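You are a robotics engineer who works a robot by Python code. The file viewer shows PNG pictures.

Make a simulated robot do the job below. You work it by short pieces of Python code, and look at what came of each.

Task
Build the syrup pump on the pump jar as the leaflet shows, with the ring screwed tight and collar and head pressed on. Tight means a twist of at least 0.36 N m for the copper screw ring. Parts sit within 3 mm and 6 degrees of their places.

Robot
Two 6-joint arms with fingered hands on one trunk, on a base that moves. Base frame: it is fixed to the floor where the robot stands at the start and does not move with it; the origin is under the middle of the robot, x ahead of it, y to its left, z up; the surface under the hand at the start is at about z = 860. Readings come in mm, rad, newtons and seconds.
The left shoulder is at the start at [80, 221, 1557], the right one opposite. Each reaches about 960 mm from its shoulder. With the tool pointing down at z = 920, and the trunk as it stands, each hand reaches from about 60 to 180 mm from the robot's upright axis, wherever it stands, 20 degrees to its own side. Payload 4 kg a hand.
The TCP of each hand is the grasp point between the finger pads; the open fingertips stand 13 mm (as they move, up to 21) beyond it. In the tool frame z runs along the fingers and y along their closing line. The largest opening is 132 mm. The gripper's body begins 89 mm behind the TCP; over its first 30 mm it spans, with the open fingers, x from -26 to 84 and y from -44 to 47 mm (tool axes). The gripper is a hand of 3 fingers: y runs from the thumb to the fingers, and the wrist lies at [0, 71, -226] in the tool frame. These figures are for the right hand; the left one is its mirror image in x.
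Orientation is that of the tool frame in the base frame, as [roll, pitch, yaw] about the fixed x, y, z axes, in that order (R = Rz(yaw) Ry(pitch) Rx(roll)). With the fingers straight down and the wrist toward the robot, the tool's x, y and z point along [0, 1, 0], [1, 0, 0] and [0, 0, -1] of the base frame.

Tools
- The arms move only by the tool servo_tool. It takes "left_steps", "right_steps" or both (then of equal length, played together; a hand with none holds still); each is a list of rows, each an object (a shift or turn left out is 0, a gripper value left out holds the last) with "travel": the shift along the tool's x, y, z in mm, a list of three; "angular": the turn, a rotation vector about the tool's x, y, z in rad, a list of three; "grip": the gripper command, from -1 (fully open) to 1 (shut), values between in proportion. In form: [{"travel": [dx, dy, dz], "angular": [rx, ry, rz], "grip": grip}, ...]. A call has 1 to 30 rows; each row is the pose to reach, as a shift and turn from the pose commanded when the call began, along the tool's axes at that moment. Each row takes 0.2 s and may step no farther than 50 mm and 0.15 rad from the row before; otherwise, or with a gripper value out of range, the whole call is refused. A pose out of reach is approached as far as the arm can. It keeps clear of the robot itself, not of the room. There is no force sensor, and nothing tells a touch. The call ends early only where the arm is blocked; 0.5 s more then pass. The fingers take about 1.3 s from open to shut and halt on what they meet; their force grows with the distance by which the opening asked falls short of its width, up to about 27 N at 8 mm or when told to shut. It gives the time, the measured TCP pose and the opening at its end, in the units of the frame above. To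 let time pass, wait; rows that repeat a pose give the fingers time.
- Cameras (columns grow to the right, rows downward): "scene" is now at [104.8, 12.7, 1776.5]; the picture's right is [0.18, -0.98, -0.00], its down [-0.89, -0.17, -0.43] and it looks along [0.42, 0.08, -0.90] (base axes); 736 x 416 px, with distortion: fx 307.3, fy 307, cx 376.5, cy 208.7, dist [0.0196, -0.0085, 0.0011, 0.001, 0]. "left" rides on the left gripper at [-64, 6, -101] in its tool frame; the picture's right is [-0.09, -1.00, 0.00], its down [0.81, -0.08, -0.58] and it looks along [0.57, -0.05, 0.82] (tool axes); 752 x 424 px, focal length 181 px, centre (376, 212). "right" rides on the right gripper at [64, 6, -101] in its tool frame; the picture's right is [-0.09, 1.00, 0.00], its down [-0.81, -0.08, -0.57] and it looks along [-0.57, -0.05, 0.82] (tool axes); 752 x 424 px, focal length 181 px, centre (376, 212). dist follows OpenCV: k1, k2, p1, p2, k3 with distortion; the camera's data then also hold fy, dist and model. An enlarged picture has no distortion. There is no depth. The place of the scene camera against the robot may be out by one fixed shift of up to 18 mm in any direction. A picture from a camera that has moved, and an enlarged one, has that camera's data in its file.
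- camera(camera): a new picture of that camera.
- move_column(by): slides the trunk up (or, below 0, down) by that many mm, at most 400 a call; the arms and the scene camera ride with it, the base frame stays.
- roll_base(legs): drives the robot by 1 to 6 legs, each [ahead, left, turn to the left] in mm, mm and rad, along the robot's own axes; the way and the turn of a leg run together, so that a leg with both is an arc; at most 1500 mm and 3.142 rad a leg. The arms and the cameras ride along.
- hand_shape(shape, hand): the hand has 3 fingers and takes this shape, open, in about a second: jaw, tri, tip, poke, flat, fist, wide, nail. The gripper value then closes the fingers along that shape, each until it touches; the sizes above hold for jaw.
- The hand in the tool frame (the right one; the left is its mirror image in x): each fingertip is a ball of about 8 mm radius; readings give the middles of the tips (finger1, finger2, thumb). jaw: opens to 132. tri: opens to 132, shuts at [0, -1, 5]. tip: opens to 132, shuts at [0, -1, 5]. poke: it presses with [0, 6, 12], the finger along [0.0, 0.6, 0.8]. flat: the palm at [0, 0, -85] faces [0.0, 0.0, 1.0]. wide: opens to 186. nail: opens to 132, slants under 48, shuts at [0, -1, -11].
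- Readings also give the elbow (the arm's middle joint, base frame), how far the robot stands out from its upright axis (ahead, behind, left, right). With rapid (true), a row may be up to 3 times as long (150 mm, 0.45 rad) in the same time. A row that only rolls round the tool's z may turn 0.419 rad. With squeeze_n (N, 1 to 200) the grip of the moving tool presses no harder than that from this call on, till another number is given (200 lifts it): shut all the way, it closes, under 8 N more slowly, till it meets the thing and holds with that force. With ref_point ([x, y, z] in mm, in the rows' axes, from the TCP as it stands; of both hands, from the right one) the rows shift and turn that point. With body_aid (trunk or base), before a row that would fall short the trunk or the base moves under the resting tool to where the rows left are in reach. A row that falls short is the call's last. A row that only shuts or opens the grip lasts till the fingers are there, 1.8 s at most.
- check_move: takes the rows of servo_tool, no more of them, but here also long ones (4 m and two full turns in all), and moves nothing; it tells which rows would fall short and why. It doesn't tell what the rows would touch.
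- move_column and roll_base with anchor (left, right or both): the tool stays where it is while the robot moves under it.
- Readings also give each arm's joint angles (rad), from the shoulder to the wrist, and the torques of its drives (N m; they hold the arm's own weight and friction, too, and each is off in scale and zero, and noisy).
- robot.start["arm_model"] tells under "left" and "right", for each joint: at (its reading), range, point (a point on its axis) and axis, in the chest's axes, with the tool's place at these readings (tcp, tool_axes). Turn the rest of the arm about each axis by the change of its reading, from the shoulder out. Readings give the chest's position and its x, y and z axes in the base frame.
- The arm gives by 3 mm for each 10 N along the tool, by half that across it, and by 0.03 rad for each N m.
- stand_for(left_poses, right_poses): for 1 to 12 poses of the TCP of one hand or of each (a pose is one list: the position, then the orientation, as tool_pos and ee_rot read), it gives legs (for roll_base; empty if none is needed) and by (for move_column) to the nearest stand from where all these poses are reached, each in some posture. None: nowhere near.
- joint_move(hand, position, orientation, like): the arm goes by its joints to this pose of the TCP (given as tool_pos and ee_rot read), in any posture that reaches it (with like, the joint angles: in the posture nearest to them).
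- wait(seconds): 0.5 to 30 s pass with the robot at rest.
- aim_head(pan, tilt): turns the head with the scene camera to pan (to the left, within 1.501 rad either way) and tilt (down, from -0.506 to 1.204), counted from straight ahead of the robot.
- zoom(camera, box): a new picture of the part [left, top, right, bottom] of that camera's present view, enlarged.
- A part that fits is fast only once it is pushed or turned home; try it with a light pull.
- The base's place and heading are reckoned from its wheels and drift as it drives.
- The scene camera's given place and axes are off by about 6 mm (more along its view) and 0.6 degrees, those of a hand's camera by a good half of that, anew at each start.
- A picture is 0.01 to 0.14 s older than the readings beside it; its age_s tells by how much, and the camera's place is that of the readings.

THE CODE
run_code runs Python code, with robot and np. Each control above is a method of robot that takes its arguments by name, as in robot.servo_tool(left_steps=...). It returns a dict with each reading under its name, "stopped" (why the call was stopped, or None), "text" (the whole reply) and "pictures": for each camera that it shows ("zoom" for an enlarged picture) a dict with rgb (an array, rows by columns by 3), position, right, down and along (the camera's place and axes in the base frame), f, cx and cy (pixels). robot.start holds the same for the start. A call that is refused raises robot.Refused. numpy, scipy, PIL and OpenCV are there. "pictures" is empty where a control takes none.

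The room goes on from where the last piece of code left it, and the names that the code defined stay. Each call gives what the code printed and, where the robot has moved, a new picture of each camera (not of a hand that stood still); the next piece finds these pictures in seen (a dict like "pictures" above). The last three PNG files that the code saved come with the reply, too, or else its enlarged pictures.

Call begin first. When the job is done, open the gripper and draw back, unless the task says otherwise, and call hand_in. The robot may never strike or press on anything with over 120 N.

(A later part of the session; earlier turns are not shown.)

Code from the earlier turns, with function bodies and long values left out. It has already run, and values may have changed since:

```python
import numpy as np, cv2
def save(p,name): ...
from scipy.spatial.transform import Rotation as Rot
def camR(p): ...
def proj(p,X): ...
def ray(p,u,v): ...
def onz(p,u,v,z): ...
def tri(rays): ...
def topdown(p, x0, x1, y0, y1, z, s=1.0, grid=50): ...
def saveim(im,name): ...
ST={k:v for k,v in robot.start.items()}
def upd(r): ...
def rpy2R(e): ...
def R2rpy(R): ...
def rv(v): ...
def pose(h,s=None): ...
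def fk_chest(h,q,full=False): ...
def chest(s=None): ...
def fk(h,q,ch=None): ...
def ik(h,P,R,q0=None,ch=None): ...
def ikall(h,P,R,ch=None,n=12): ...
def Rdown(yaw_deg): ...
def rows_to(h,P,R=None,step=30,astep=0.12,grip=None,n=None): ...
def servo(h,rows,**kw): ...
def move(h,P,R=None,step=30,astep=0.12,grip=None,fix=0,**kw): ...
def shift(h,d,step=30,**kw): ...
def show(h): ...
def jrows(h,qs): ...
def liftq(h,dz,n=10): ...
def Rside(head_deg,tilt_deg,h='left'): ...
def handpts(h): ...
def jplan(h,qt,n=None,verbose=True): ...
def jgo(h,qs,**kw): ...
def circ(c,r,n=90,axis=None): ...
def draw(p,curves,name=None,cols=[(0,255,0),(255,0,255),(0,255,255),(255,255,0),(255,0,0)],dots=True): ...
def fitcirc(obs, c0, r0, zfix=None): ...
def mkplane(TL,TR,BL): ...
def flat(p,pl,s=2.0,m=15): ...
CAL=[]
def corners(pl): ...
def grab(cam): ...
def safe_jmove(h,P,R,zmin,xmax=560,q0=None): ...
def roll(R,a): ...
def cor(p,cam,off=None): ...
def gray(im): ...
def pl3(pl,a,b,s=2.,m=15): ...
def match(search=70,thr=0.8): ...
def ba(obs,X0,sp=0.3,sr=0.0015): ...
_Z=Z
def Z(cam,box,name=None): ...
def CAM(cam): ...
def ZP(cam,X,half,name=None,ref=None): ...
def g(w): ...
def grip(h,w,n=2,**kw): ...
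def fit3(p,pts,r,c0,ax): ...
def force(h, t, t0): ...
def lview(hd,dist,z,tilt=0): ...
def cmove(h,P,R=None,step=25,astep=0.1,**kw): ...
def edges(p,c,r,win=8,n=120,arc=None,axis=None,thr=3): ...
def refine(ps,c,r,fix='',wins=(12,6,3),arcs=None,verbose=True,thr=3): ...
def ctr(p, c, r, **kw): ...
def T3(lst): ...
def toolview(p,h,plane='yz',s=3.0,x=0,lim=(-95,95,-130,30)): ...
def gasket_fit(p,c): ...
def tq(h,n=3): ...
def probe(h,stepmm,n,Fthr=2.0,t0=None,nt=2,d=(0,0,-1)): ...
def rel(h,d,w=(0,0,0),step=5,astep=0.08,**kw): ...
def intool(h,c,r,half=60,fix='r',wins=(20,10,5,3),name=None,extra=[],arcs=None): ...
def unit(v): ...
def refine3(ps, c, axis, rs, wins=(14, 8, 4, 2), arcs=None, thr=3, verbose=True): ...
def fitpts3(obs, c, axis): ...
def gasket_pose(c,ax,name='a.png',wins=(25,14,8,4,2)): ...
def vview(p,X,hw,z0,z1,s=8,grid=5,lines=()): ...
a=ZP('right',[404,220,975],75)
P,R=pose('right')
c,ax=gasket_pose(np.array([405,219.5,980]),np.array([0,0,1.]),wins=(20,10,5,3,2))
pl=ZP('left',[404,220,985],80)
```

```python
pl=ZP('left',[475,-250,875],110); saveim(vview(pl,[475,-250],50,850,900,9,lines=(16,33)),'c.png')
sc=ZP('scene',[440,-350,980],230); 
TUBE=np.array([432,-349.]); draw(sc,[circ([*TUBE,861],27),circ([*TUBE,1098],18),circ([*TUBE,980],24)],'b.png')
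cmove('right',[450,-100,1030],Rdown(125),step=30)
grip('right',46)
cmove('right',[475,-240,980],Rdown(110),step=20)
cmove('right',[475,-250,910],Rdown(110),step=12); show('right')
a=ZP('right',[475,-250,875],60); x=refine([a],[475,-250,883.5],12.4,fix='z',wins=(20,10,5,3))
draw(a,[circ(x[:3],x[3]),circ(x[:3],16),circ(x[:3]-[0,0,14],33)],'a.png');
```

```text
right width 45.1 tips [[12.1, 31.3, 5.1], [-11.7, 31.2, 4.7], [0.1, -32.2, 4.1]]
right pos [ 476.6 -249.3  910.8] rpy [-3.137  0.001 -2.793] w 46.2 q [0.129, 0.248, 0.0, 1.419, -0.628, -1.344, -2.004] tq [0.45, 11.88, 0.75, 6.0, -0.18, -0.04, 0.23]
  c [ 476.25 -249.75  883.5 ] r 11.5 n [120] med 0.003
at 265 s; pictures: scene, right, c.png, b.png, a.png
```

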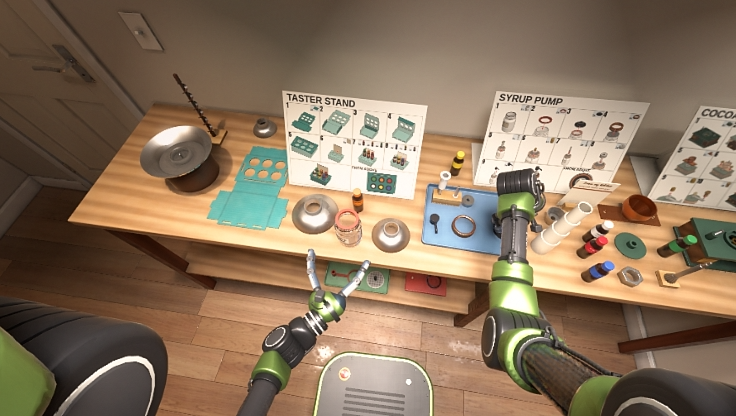

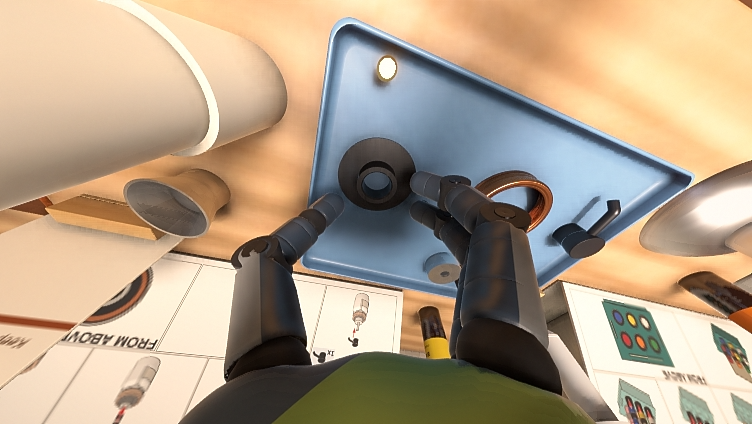

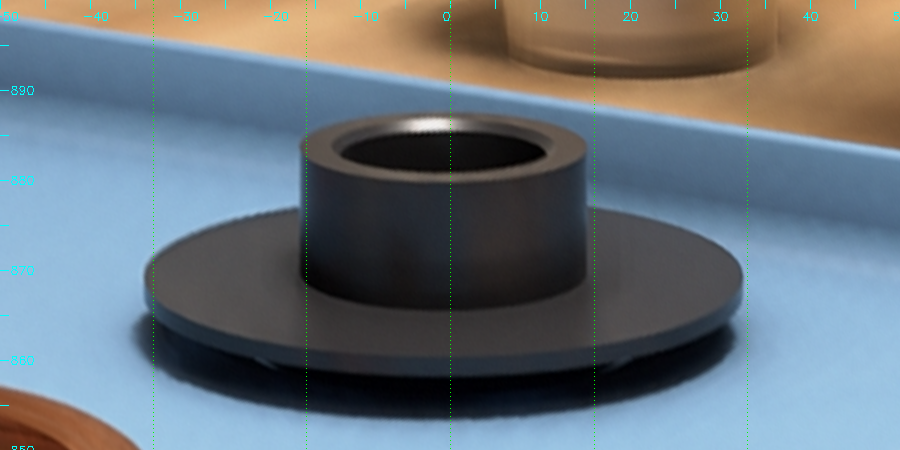

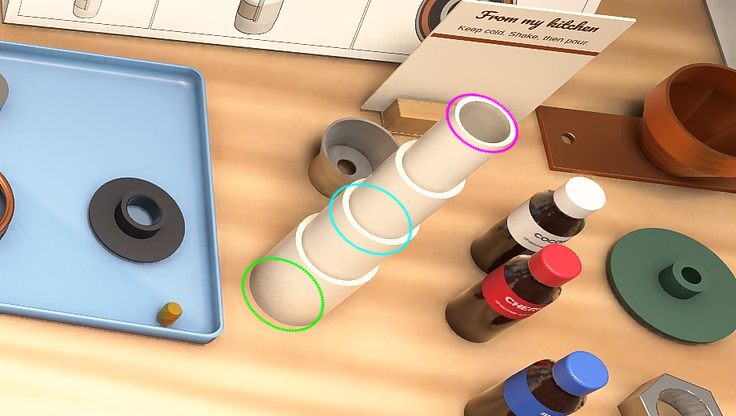

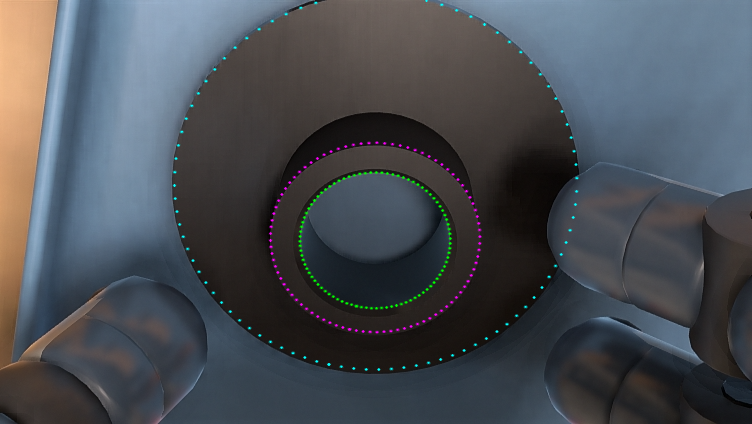

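```python
P,R=pose('right'); c,ax=refine3([a],[476.3,-249.8,869.3],[0,0,1],[(33.3,0),(15.9,14.2)],wins=(5,3,2)); t=R.T@(c-P); print(t)
rel('right',[t[0],t[1]-0.8,20],step=4); show('right')
print(probe('right',1.0,8,1.8))
rel('right',[0,0,-1.5])
t,x,a=intool('right',[0,0.8,16],33.3,fix='zr',extra=[(15.9,14.2)],name='b.png',wins=(10,5,3))
```

```text
c [ 476.12 -249.76  870.59] axis [-0.002 -0.002  1.   ] tilt 0.2 med 0.042
[ 0.65  -0.084 40.208]
right pos [ 476.1 -250.4  890.3] rpy [-3.137  0.001 -2.794] w 46.2 q [0.133, 0.25, 0.0, 1.358, -0.635, -1.295, -1.97] tq [0.92, 12.3, 0.95, 6.32, -0.23, -0.07, 0.25]
  1.0 [475.1, -251.1, 888.2] [-0.3 -0.2 -0.1]
  2.0 [477.2, -250.5, 886.5] [-0.1  0.2  0.1]
  3.0 [475.0, -251.4, 885.7] [ 0.5 -0.5 -1.1]
  4.0 [475.2, -249.9, 885.0] [ 0.  -0.2  1.2]
  5.0 [475.2, -249.9, 884.9] [-0.   0.3  2. ]
(5.0, array([-0.035,  0.3  ,  2.02 ]))
in tool [-1.54  0.41 16.  ] r 33.3 base [ 475.25 -249.06  869.3 ]
at 274 s; pictures: scene, right, b.png
```

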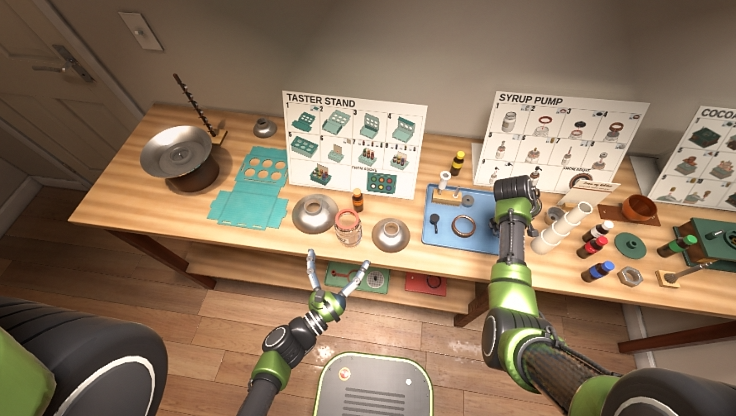

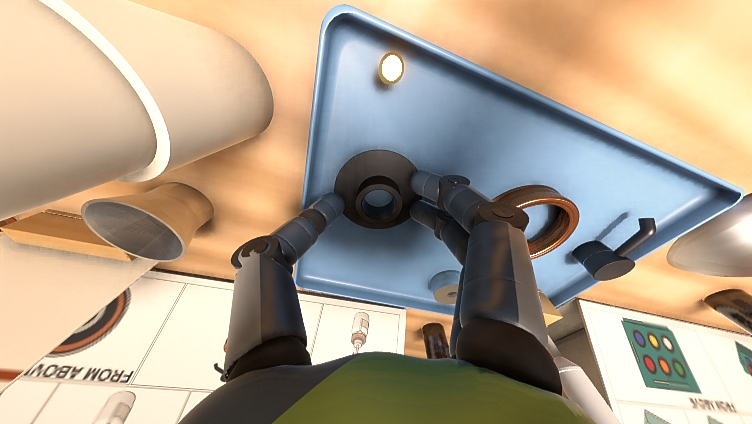

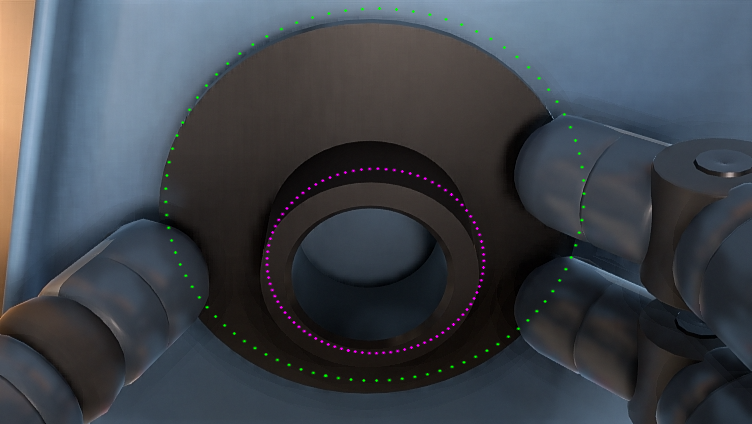

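```python
def part_pose(c,ax,rs,half=75,wins=(25,14,8,4,2),name='a.png',h='right'):
    a=ZP(h,c,half); c,ax=refine3([a],c,ax,rs,wins=wins)
    draw(a,[circ(c+ax*dz,r,axis=ax) for r,dz in rs],name); P,R=pose(h); print('  in tool',(R.T@(c-P)).round(2),(R.T@ax).round(3))
    return c,ax
P,R=pose('right')
LID=[(33.3,0),(15.9,14.2),(12.4,14.2)]
c,ax=part_pose(P+R@np.array([-2.5,0.5,13.5]),np.array([0,0,1.]),LID,wins=(12,8,4,2))
pl=ZP('left',[475,-250,875],110); saveim(vview(pl,[475,-250],50,850,900,9,lines=(16,33)),'c.png')
```

```text
c [ 476.46 -249.68  871.55] axis [-0.005  0.004  1.   ] tilt 0.4 med 0.008
  in tool [-2.47 -0.61 13.76] [ 0.002  0.001 -1.   ]
at 274 s; pictures: a.png, c.png
```

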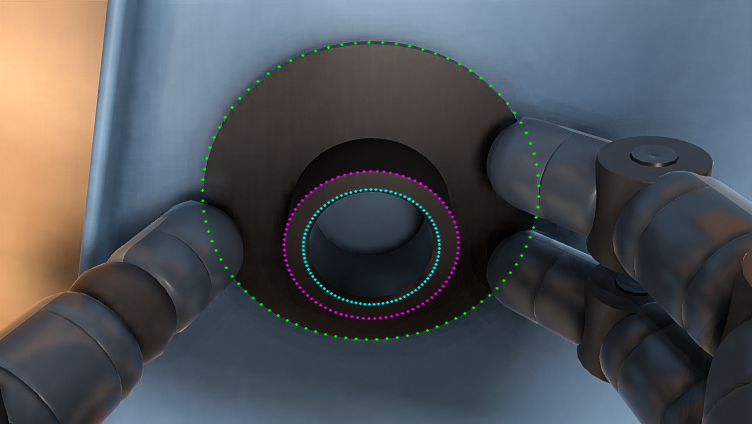

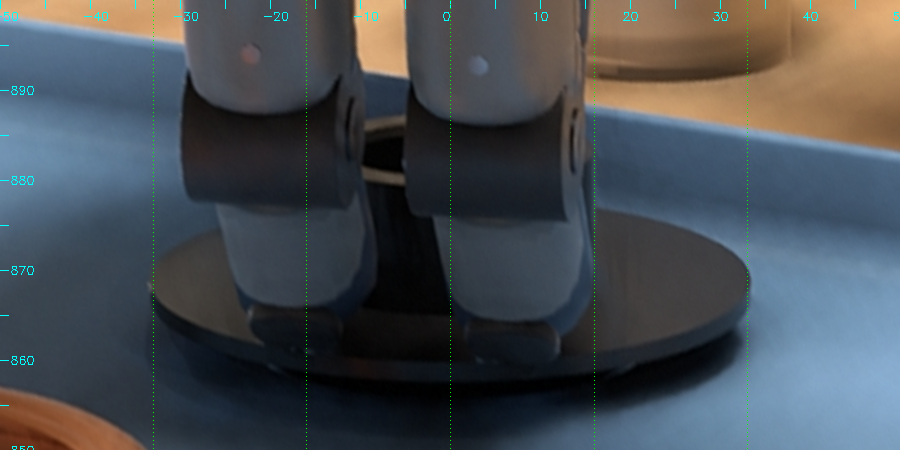

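```python
rel('right',[0,0,-1.2]); rel('right',[-2.3,-1.0,0])
c,ax=part_pose(c,ax,LID,wins=(12,8,4,2),name='b.png')
grip('right',0,n=3,squeeze_n=8)
c,ax=part_pose(c,ax,LID,wins=(12,8,4,2),name='b.png')
rel('right',[0,0,-18],step=4); print(ST['right_gripper_width'])
c,ax=part_pose(c+[0,0,18],ax,LID,wins=(12,8,4,2))
pl=ZP('left',[475,-250,890],110); saveim(vview(pl,[475,-250],50,860,920,9,lines=(16,33)),'c.png')
```

```text
c [ 474.98 -249.33  871.07] axis [-0.001  0.001  1.   ] tilt 0.1 med 0.008
  in tool [ 2.93  3.55 16.21] [-0.    -0.003 -1.   ]
right width 25.8 tips [[12.2, 22.0, 5.0], [-12.6, 20.2, 4.6], [0.0, -20.6, 3.8]]
  c [ 474.97 -249.32  871.46] axis [-0.015  0.008  1.   ] tilt 0.9 med 0.027
  in tool [ 3.03  3.59 15.82] [ 0.01   0.008 -1.   ]
25.8
  c [ 475.95 -248.97  888.68] axis [-0.011  0.006  1.   ] tilt 0.7 med 0.04
  in tool [ 2.72  2.15 15.91] [ 0.007  0.004 -1.   ]
at 279 s; pictures: scene, right, b.png, a.png, c.png
```

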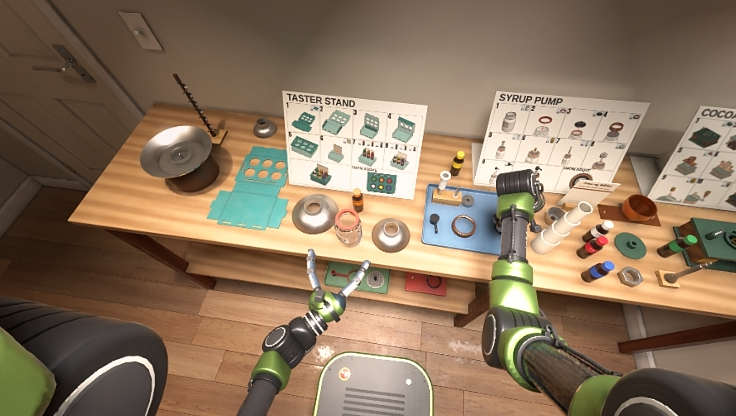

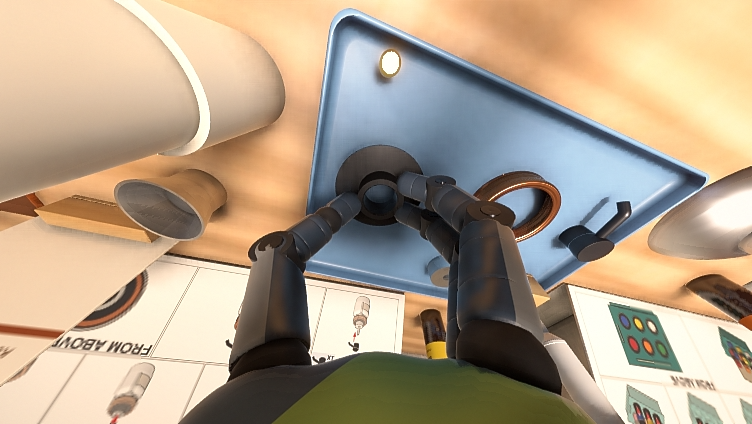

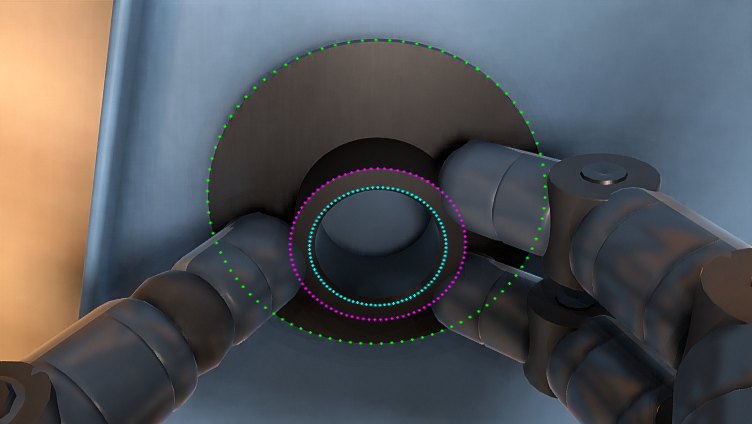

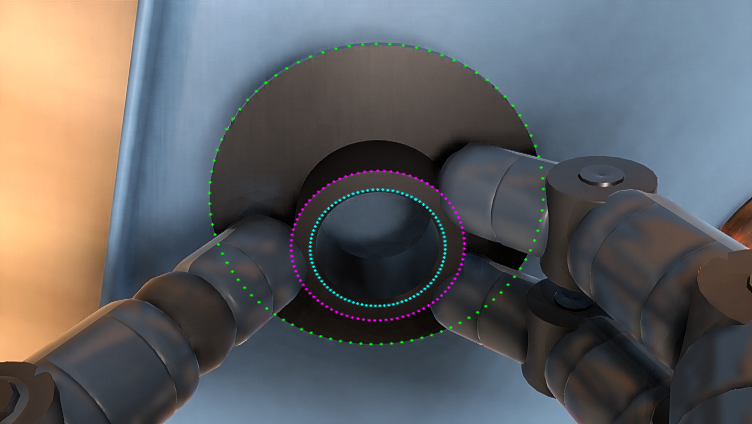

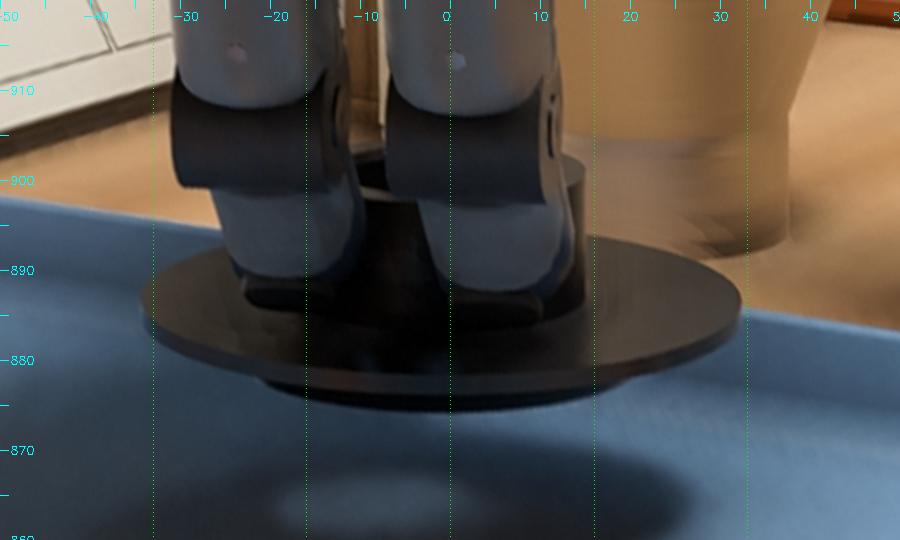

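```python
r=robot.camera(camera='right'); print([k for k in r.keys()]); 
HE={}
for h in('right','left'):
    L=[]
    r=upd(robot.wait(seconds=0.5)); p=robot.camera(camera=h)['pictures'][h]; P,R=pose(h)
    print(h,R.T@(p['position']-P),(R.T@camR(p).T).T.round(4).tolist())
    for c_ in CAL:
        if c_['cam']==h: L.append(np.r_[c_['pose'][1].T@(c_['p']['position']-c_['pose'][0])])
    print(np.array(L).round(1).tolist())
    HE[h]=(R.T@(p['position']-P),R.T@camR(p).T)
```

```text
['stopped', 'text', 'taken', 'pictures']
right [  65.077    4.917 -102.489] [[-0.0926, 0.9958, -0.0016], [-0.814, -0.0766, -0.5757], [-0.5735, -0.0521, 0.8175]]
[[62.5, 4.5, -102.1], [62.5, 4.5, -102.1], [63.6, 3.5, -100.7], [63.6, 3.5, -100.7], [66.2, 4.7, -100.6], [65.0, 4.0, -101.1], [62.8, 6.0, -101.6], [62.8, 6.0, -101.6], [65.0, 5.3, -101.1], [65.0, 5.3, -101.1], [65.7, 3.7, -102.1], [65.7, 3.7, -102.1], [64.5, 3.2, -101.9], [64.5, 3.2, -101.9], [63.9, 3.7, -100.2], [63.9, 3.7, -100.2]]
left [ -63.668    7.048 -101.328] [[-0.0918, -0.9957, -0.0019], [0.8132, -0.0738, -0.5772], [0.5746, -0.0546, 0.8166]]
[[-62.4, 7.8, -101.4], [-62.6, 7.7, -101.0], [-62.6, 7.7, -101.0], [-62.7, 4.7, -99.9], [-62.7, 4.7, -99.9], [-64.3, 6.6, -99.4], [-62.4, 7.4, -101.8], [-62.4, 7.4, -101.8]]
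at 280 s; pictures: scene
```

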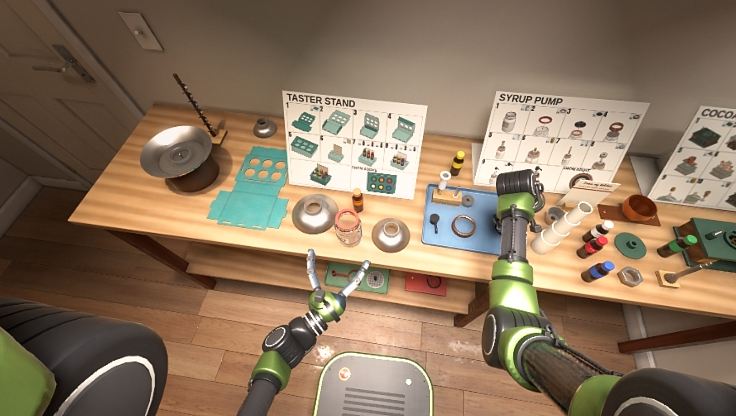

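```python
Ms=[]
for c_ in CAL:
    if c_['cam']=='right': Ms.append(c_['pose'][1].T@camR(c_['p']).T)
Mr=Rot.from_matrix(np.array(Ms)).mean().as_matrix()
Ml=Rot.from_matrix(np.array([c_['pose'][1].T@camR(c_['p']).T for c_ in CAL if c_['cam']=='left'])).mean().as_matrix()
print(Mr.T,Ml.T)
HE={'right':(np.array([64.0,5.3,-101.1]),Mr),'left':(np.array([-63.6,5.8,-101.0]),Ml)}
def tie(p,cam):
    if cam=='scene': return cor(p,cam)
    t,M=HE[cam]; C=Rot.from_matrix(camR(p).T).as_matrix(); R1=C@M.T; P1=np.array(p['position'])-R1@t
    P2,R2=pose(cam)
    if np.linalg.norm(P1-P2)<6:
        R1=Rot.from_matrix(np.array([R1,R2])).mean().as_matrix(); P1=(np.array(p['position'])-R1@t+P2)/2
    q=dict(p); q['position']=P1+R1@t; q['right'],q['down'],q['along']=(R1@M).T
    q=cor(q,cam); q['P']=P1; q['R']=R1; return q
def Z(cam,box,name=None): return tie(_Z(cam,box,name),cam)
def CAM(cam): return tie(robot.camera(camera=cam)['pictures'][cam],cam)
def part_pose(c,ax,rs,half=75,wins=(25,14,8,4,2),name='a.png',h='right'):
    a=ZP(h,c,half); c,ax=refine3([a],c,ax,rs,wins=wins)
    draw(a,[circ(c+ax*dz,r,axis=ax) for r,dz in rs],name); P,R=a['P'],a['R']; part_pose.t=R.T@(c-P); part_pose.ax=R.T@ax; part_pose.pic=a
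    print('  in tool',part_pose.t.round(2),part_pose.ax.round(3))
    return c,ax
def intool(h,c,r,half=60,fix='r',wins=(20,10,5,3),name=None,extra=[],arcs=None,base=False):
    P,R=pose(h); X=np.array(c,float) if base else P+R@np.array(c,float); a=ZP(h,X,half); x=refine([a],X,r,fix=fix,wins=wins,verbose=False,arcs=arcs)
    t=a['R'].T@(x[:3]-a['P']); print('in tool',t.round(2),'r',x[3].round(2),'base',x[:3].round(2))
    draw(a,[circ(x[:3],x[3])]+[circ(x[:3]+[0,0,dz],rr) for rr,dz in extra],name or 'a.png'); return t,x,a
c,ax=part_pose(c,ax,LID,wins=(12,8,4,2)); lid_in=part_pose.t
cmove('right',[475,-235,980],step=15); cmove('right',[450,-110,1035],Rdown(130),step=22)
JC=np.array([405.2,219.4])
Rj=Rdown(165); Pj=np.r_[JC,979.7+2+20]-Rj@lid_in
cmove('right',Pj+[0,0,17],Rj,step=25); cmove('right',Pj,Rj,step=6); show('right')
P,R=pose('right'); c,ax=part_pose(P+R@lid_in,np.array([0,0,1.]),LID,wins=(12,8,4,2))
a=part_pose.pic; x=refine([a],[*JC,979.7],32.7,fix='zr',wins=(14,8,4,2),arcs=[[(200,310)]]); draw(a,[circ(x[:3],x[3]),circ(c,33.3)],'a.png')
pl=ZP('left',[404,220,985],80); saveim(vview(pl,[404,220],50,945,1020,9,lines=(33,)),'c.png')
```

```text
[[-0.092  0.996 -0.   ]
 [-0.814 -0.075 -0.576]
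 [-0.573 -0.053  0.818]] [[-0.093 -0.996 -0.002]
 [ 0.815 -0.075 -0.575]
 [ 0.572 -0.055  0.818]]
  c [ 476.38 -248.95  888.13] axis [-0.01   0.007  1.   ] tilt 0.7 med 0.035
  in tool [ 1.84  2.48 17.16] [ 0.006  0.005 -1.   ]
right pos [ 408.9  220.3 1020.2] rpy [-3.138  0.    -1.83 ] w 23.4 q [-0.789, 0.377, 0.0, 1.553, -0.595, -1.538, -2.192] tq [0.26, 15.09, 0.56, 6.4, -0.14, 0.07, 0.38]
  c [ 406.24  218.79 1002.75] axis [0.019 0.022 1.   ] tilt 1.7 med 0.028
  in tool [ 2.15  1.99 17.57] [-0.025 -0.016 -1.   ]
  c [404.96 218.92 979.7 ] r 32.7 n [36] med 0.094
at 289 s; pictures: scene, right, a.png, c.png
```

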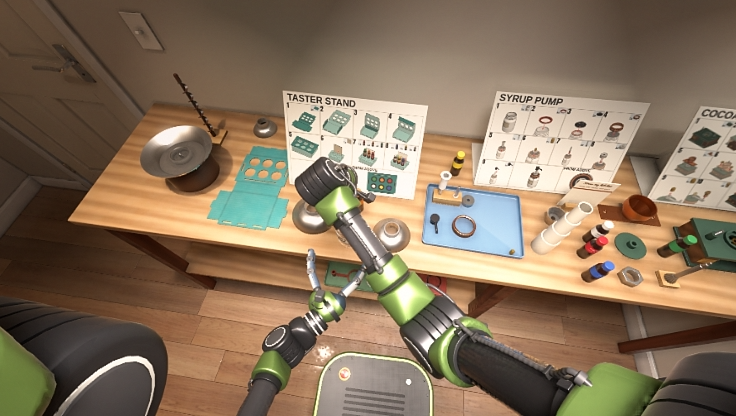

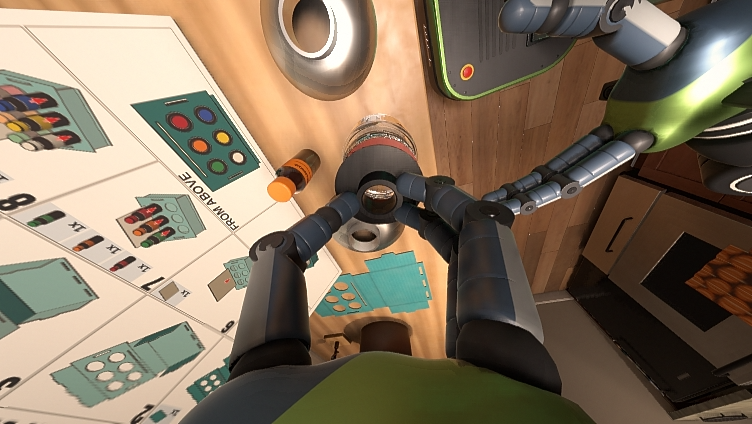

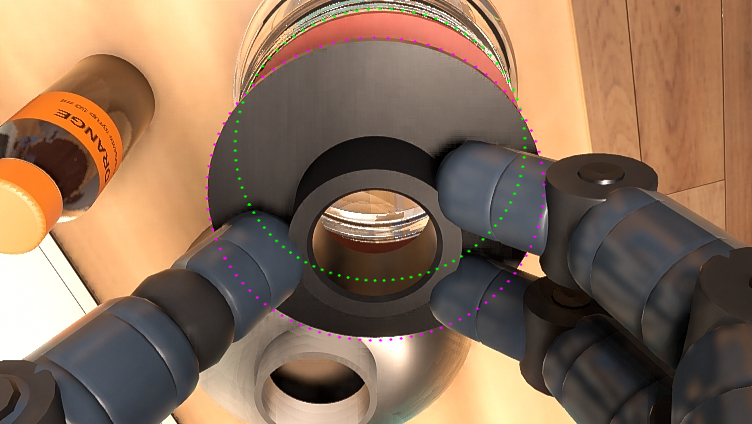

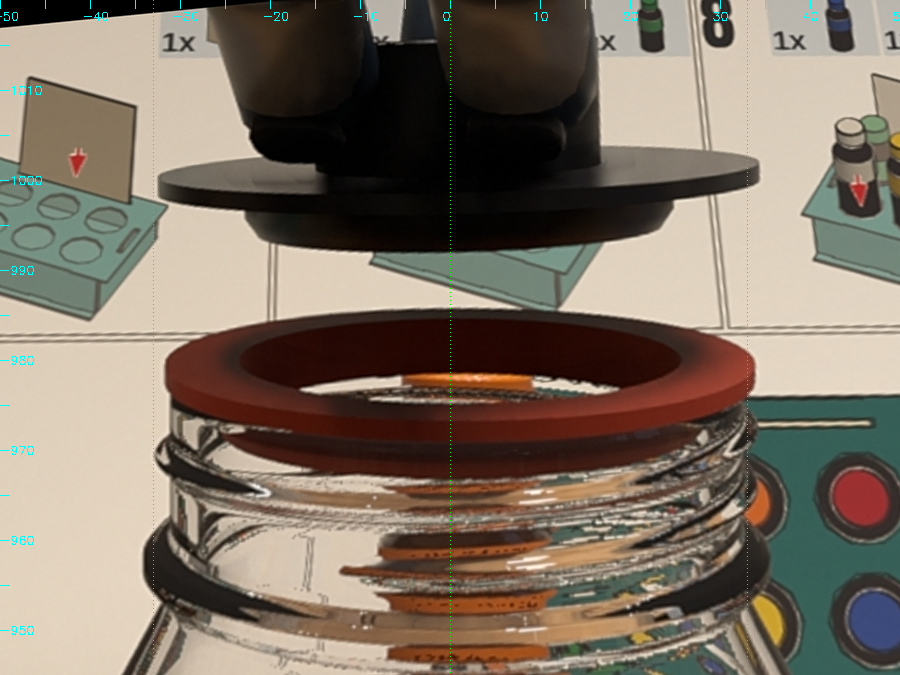

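```python
P,R=pose('right'); w=R.T@np.cross(ax,[0,0,1.])
servo('right',[{'travel':(R.T@np.array([-0.9,0,-14])*i/4).tolist(),'angular':(w*i/4).tolist()} for i in range(1,5)],ref_point=part_pose.t.tolist())
print(probe('right',1.2,9,2.0)); print(ST['right_gripper_width'])
P,R=pose('right'); c,ax=part_pose(P+R@lid_in,np.array([0,0,1.]),LID,wins=(12,8,4,2))
pl=ZP('left',[404,220,985],80); saveim(vview(pl,[404,220],50,945,1020,9,lines=(33,)),'c.png')
```

```text
1.2 [406.2, 220.2, 1004.3] [-0.4 -0.2  0.1]
  2.4 [406.3, 222.2, 1002.6] [-0.2 -0.  -0.1]
  3.6 [406.3, 222.2, 1002.6] [ 0.2 -0.1 -0.6]
  4.8 [405.2, 221.0, 1001.2] [-0.1 -0.  -0.2]
  6.0 [406.0, 220.0, 1000.3] [ 0.1 -0.8  1.7]
  7.2 [406.1, 219.9, 1000.2] [-0.5 -0.4  2.8]
(7.199999999999999, array([-0.451, -0.37 ,  2.807]))
24.8
  c [404.02 218.92 983.73] axis [0.003 0.003 1.   ] tilt 0.2 med 0.018
  in tool [ 2.32  2.15 16.52] [-0.028 -0.016 -0.999]
at 298 s; pictures: scene, right, a.png, c.png
```

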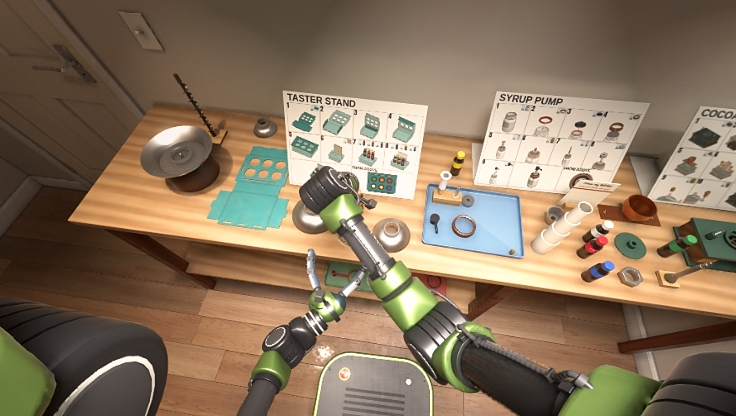

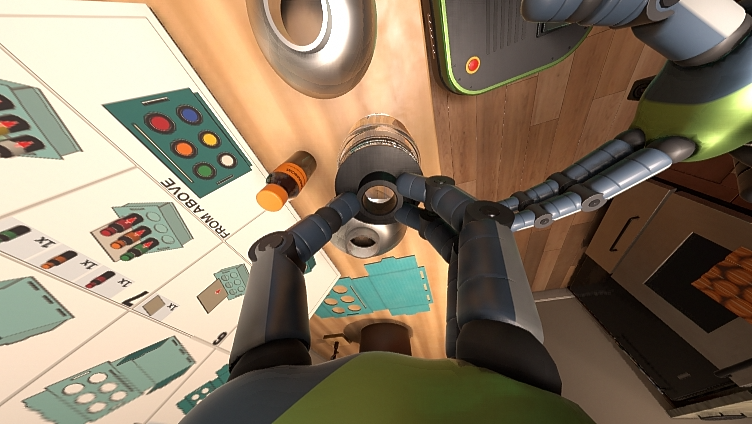

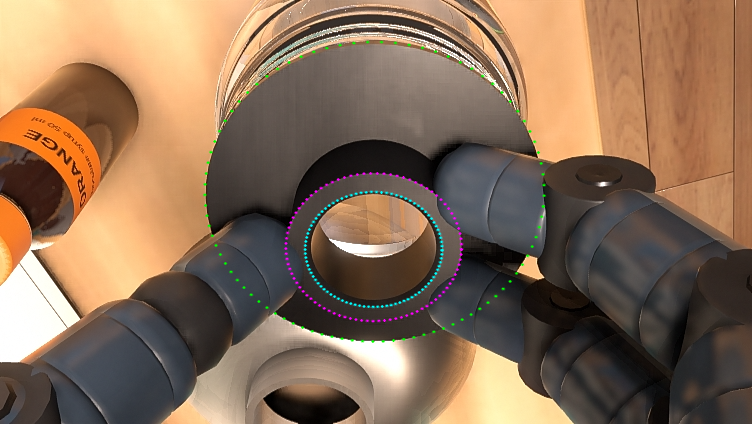

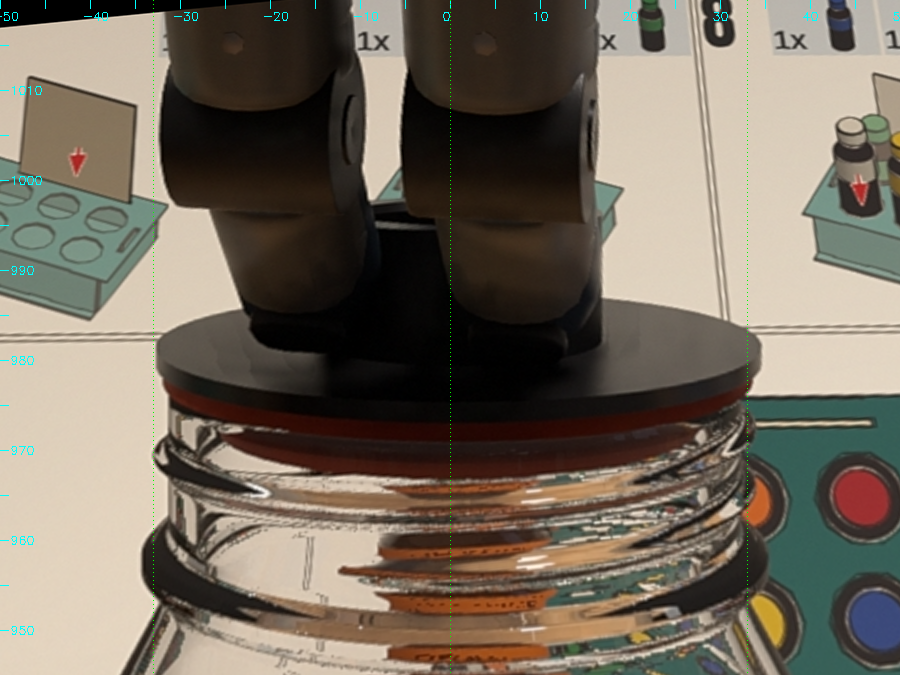

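```python
shift('right',[0,0,1.5],step=2)
servo('right',[{'grip':g(w)} for w in (27,30,34,40,46,46)])
shift('right',[0,0,12],step=4); grip('right',100); 
cmove('right',[405,219,1030],Rdown(165),step=8)
c,ax=part_pose(c,np.array([0,0,1.]),LID,wins=(12,8,4,2),half=85); a=part_pose.pic
saveim(vview(a,c,60,880,1020,6,lines=(36,45)),'b.png')
pl=ZP('left',[404,220,985],80); saveim(vview(pl,[404,220],50,945,1020,9,lines=(33,)),'c.png')
```

```text
right width 99.8 tips [[12.3, 57.6, 4.5], [-12.7, 57.4, 5.7], [0.1, -59.2, 3.8]]
  c [403.67 218.77 983.22] axis [0.001 0.002 1.   ] tilt 0.1 med 0.016
  in tool [-0.06  2.69 46.17] [-0.003 -0.003 -1.   ]
at 304 s; pictures: scene, right, a.png, b.png, c.png
```

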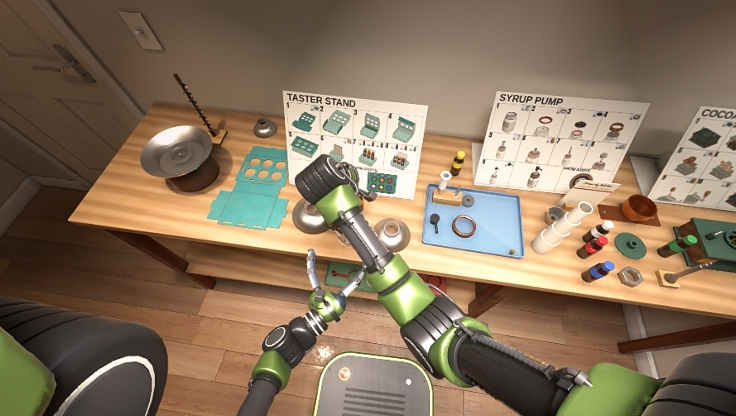

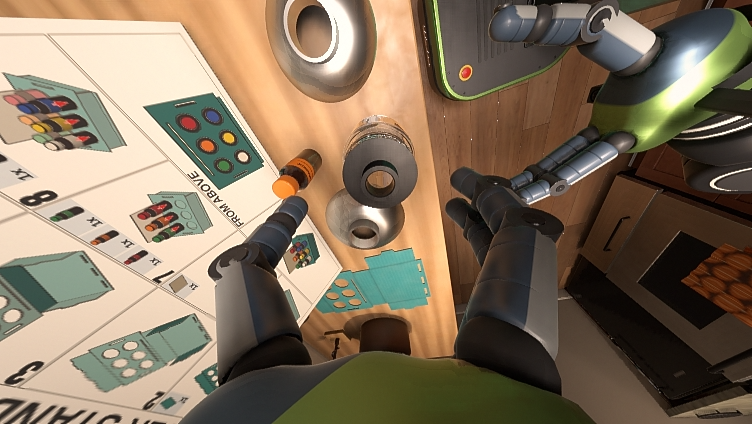

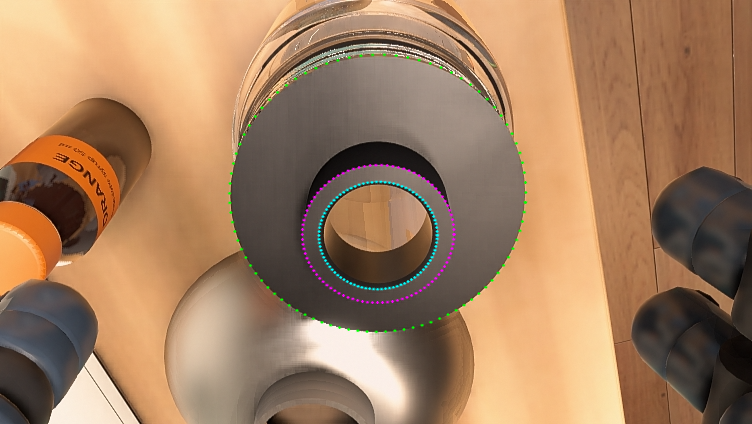

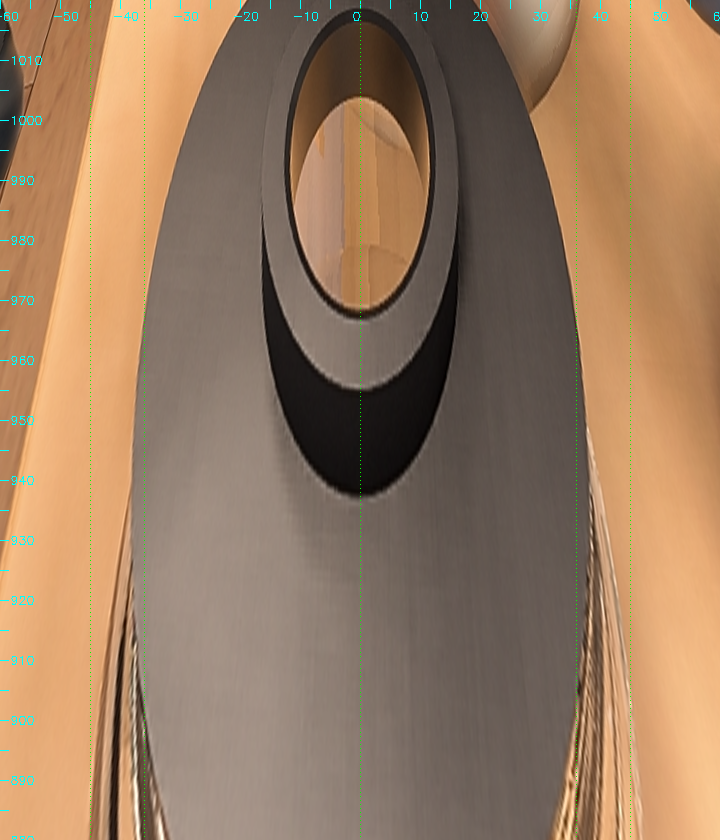

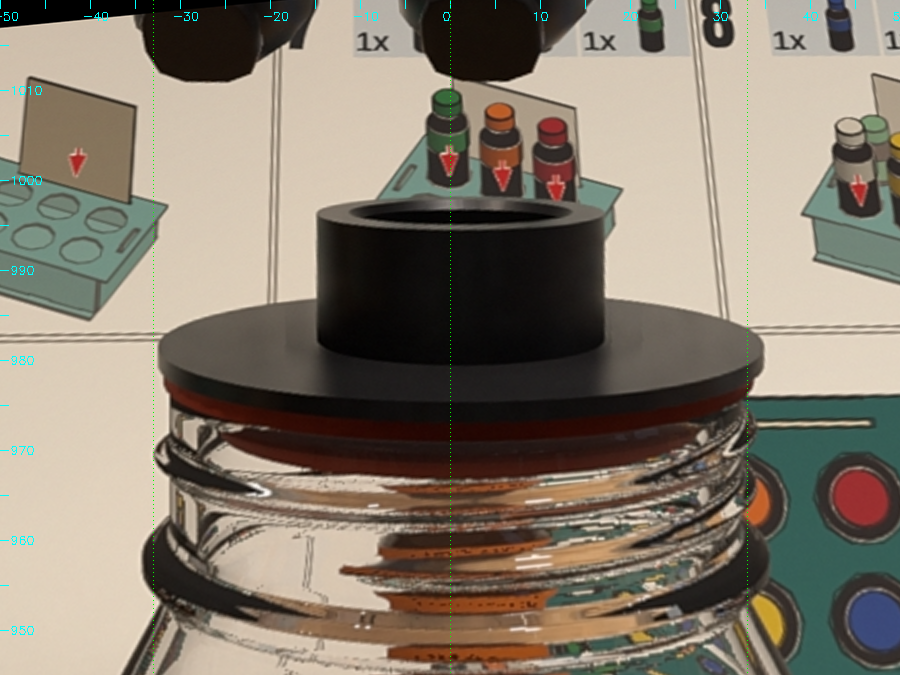

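```python
cmove('right',[440,-60,1040],Rdown(140),step=30)
JC=np.array([404.8,219.5])
grip('left',104)
P,R=lview(-6,112,915,2); cmove('left',P,R,step=12); 
P,R=lview(-6,0,912,2); P[:2]=JC-R[:2,2]*3.5
cmove('left',P,R,step=12); show('left')
sc=ZP('scene',[404,220,930],130); saveim(topdown(sc,290,490,110,330,912,4,grid=10),'a.png')
pl=CAM('left'); x=refine([pl],[*JC,982],33.3,fix='zr',wins=(6,3,2)); print(pl['R'].T@(x[:3]-pl['P']))
draw(pl,[circ(x[:3],33.3),circ([*x[:2],912],38)],'b.png');
```

```text
left width 104.0 tips [[-12.0, 59.4, 5.6], [12.3, 59.9, 4.9], [0.6, -59.9, 4.1]]
left pos [402.5 217.8 910.5] rpy [-3.11   1.534  3.068] w 103.9 q [-0.044, -0.295, 0.0, 1.335, 2.032, -0.878, -0.663] tq [-0.2, 1.29, -0.18, 7.25, 0.54, -0.37, -0.17]
  c [404.9  218.75 982.  ] r 33.3 n [73] med 4.716
[-71.001   0.063  -0.189]
at 312 s; pictures: scene, right, left, a.png, b.png
```

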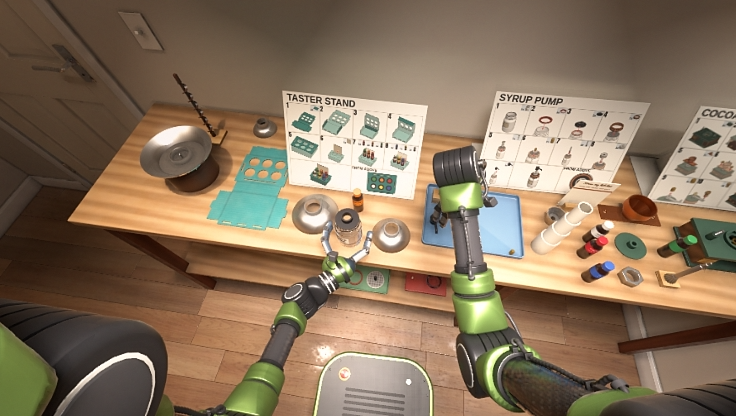

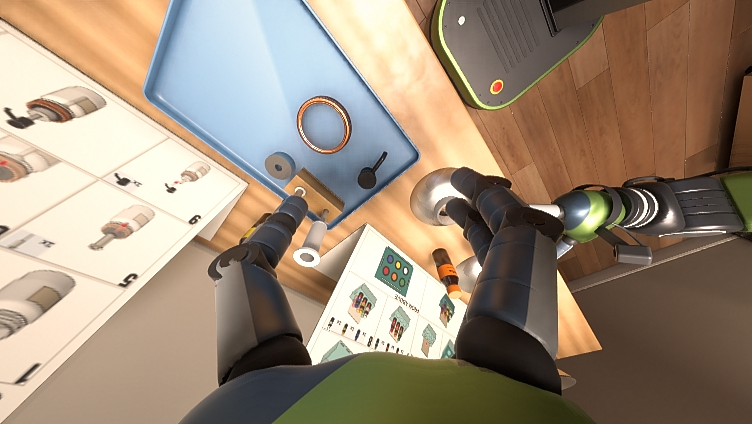

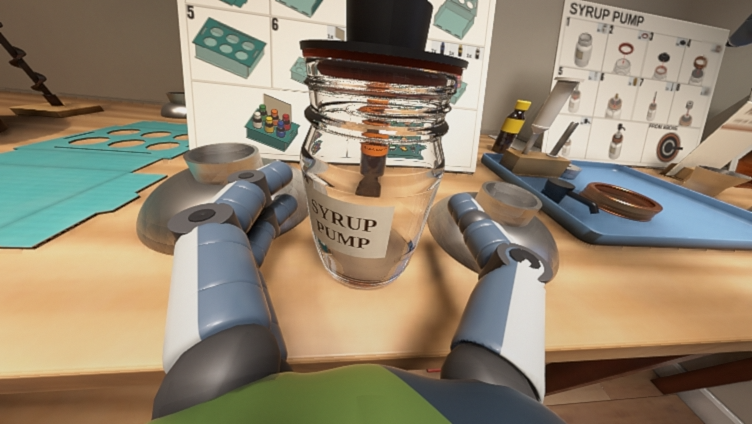

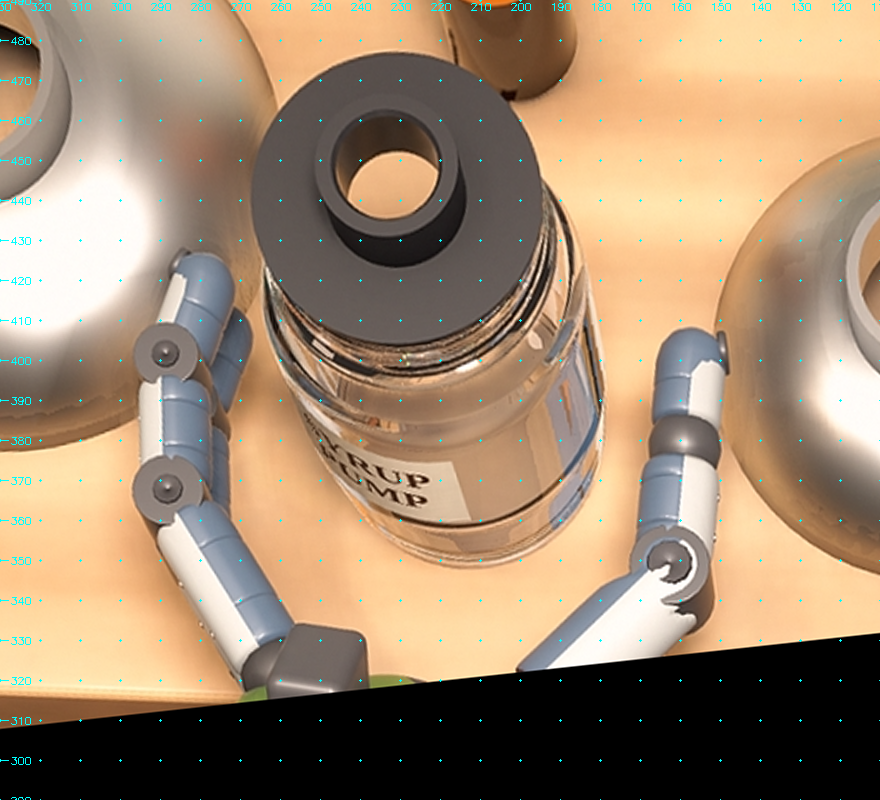

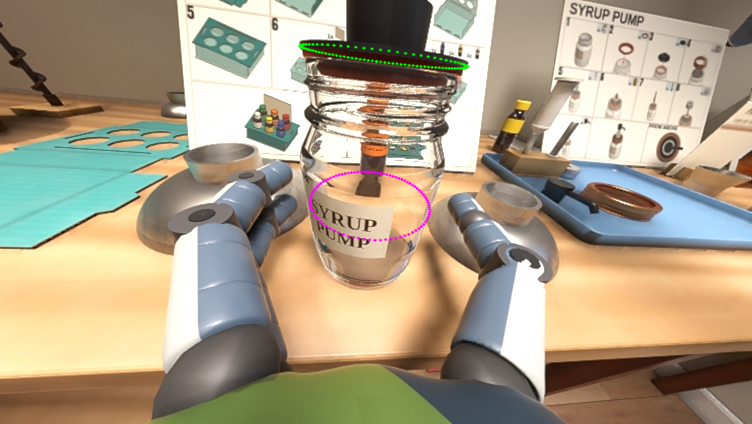

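```python
t0=tq('left',3)
grip('left',84); grip('left',0,n=2,squeeze_n=7); grip('left',0,n=3,squeeze_n=200)
print(force('left',tq('left',3),t0)); show('left')
pl=ZP('left',[404,220,965],90); saveim(vview(pl,[404.8,219.5],50,935,1005,9,lines=(33,)),'a.png')
pl=ZP('left',[472.5,-127,872],110); saveim(vview(pl,[472.5,-127],50,850,900,9,lines=(36,)),'c.png')
q=np.array(ST['right_joint angles'])
for yaw in range(210,89,-10):
    q_,e=ik('right',np.array([*JC,980.]),Rdown(yaw),np.array([-.8,.35,0,1.5,-.6,-1.5,-2.2])); print(yaw,q_.round(2),round(e,4))
```

```text
left width 83.3 tips [[-12.5, 49.2, 5.9], [12.4, 49.7, 4.6], [-0.2, -50.4, 4.4]]
left width 73.8 tips [[-12.4, 45.6, 4.7], [12.4, 46.6, 5.0], [-0.5, -45.1, 4.0]]
left width 70.5 tips [[-12.4, 45.6, 4.7], [12.7, 44.9, 4.6], [0.2, -43.8, 3.7]]
[ 1.347 -0.926 -0.331]
left pos [403.  217.5 910.7] rpy [-3.11   1.534  3.068] w 70.5 q [-0.044, -0.295, 0.0, 1.335, 2.032, -0.876, -0.661] tq [0.13, 0.43, -0.12, 6.92, 0.69, -0.39, -0.2]
210 [-0.69  0.27  0.    1.59 -0.12 -1.17 -2.96] 0.0
200 [-0.72  0.28  0.    1.58 -0.25 -1.21 -2.76] 0.0001
190 [-0.74  0.29  0.    1.56 -0.37 -1.26 -2.57] 0.0
180 [-0.76  0.31  0.    1.53 -0.47 -1.33 -2.39] 0.0
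170 [-0.78  0.34  0.    1.49 -0.56 -1.41 -2.22] 0.0
160 [-0.79  0.37  0.    1.45 -0.62 -1.5  -2.06] 0.0
150 [-0.8   0.4   0.    1.4  -0.67 -1.59 -1.91] 0.0
140 [-0.8   0.44  0.    1.35 -0.7  -1.69 -1.76] 0.0
130 [-0.8   0.47  0.    1.29 -0.71 -1.78 -1.61] 0.0001
120 [-0.8   0.51  0.    1.23 -0.7  -1.87 -1.47] 0.0
110 [-0.79  0.55  0.    1.17 -0.68 -1.96 -1.32] 0.0
100 [-0.78  0.58  0.    1.11 -0.63 -2.01 -1.16] 0.0437
90 [-0.77  0.62  0.    1.05 -0.57 -2.01 -0.99] 0.1368
at 317 s; pictures: scene, left, a.png, c.png
```

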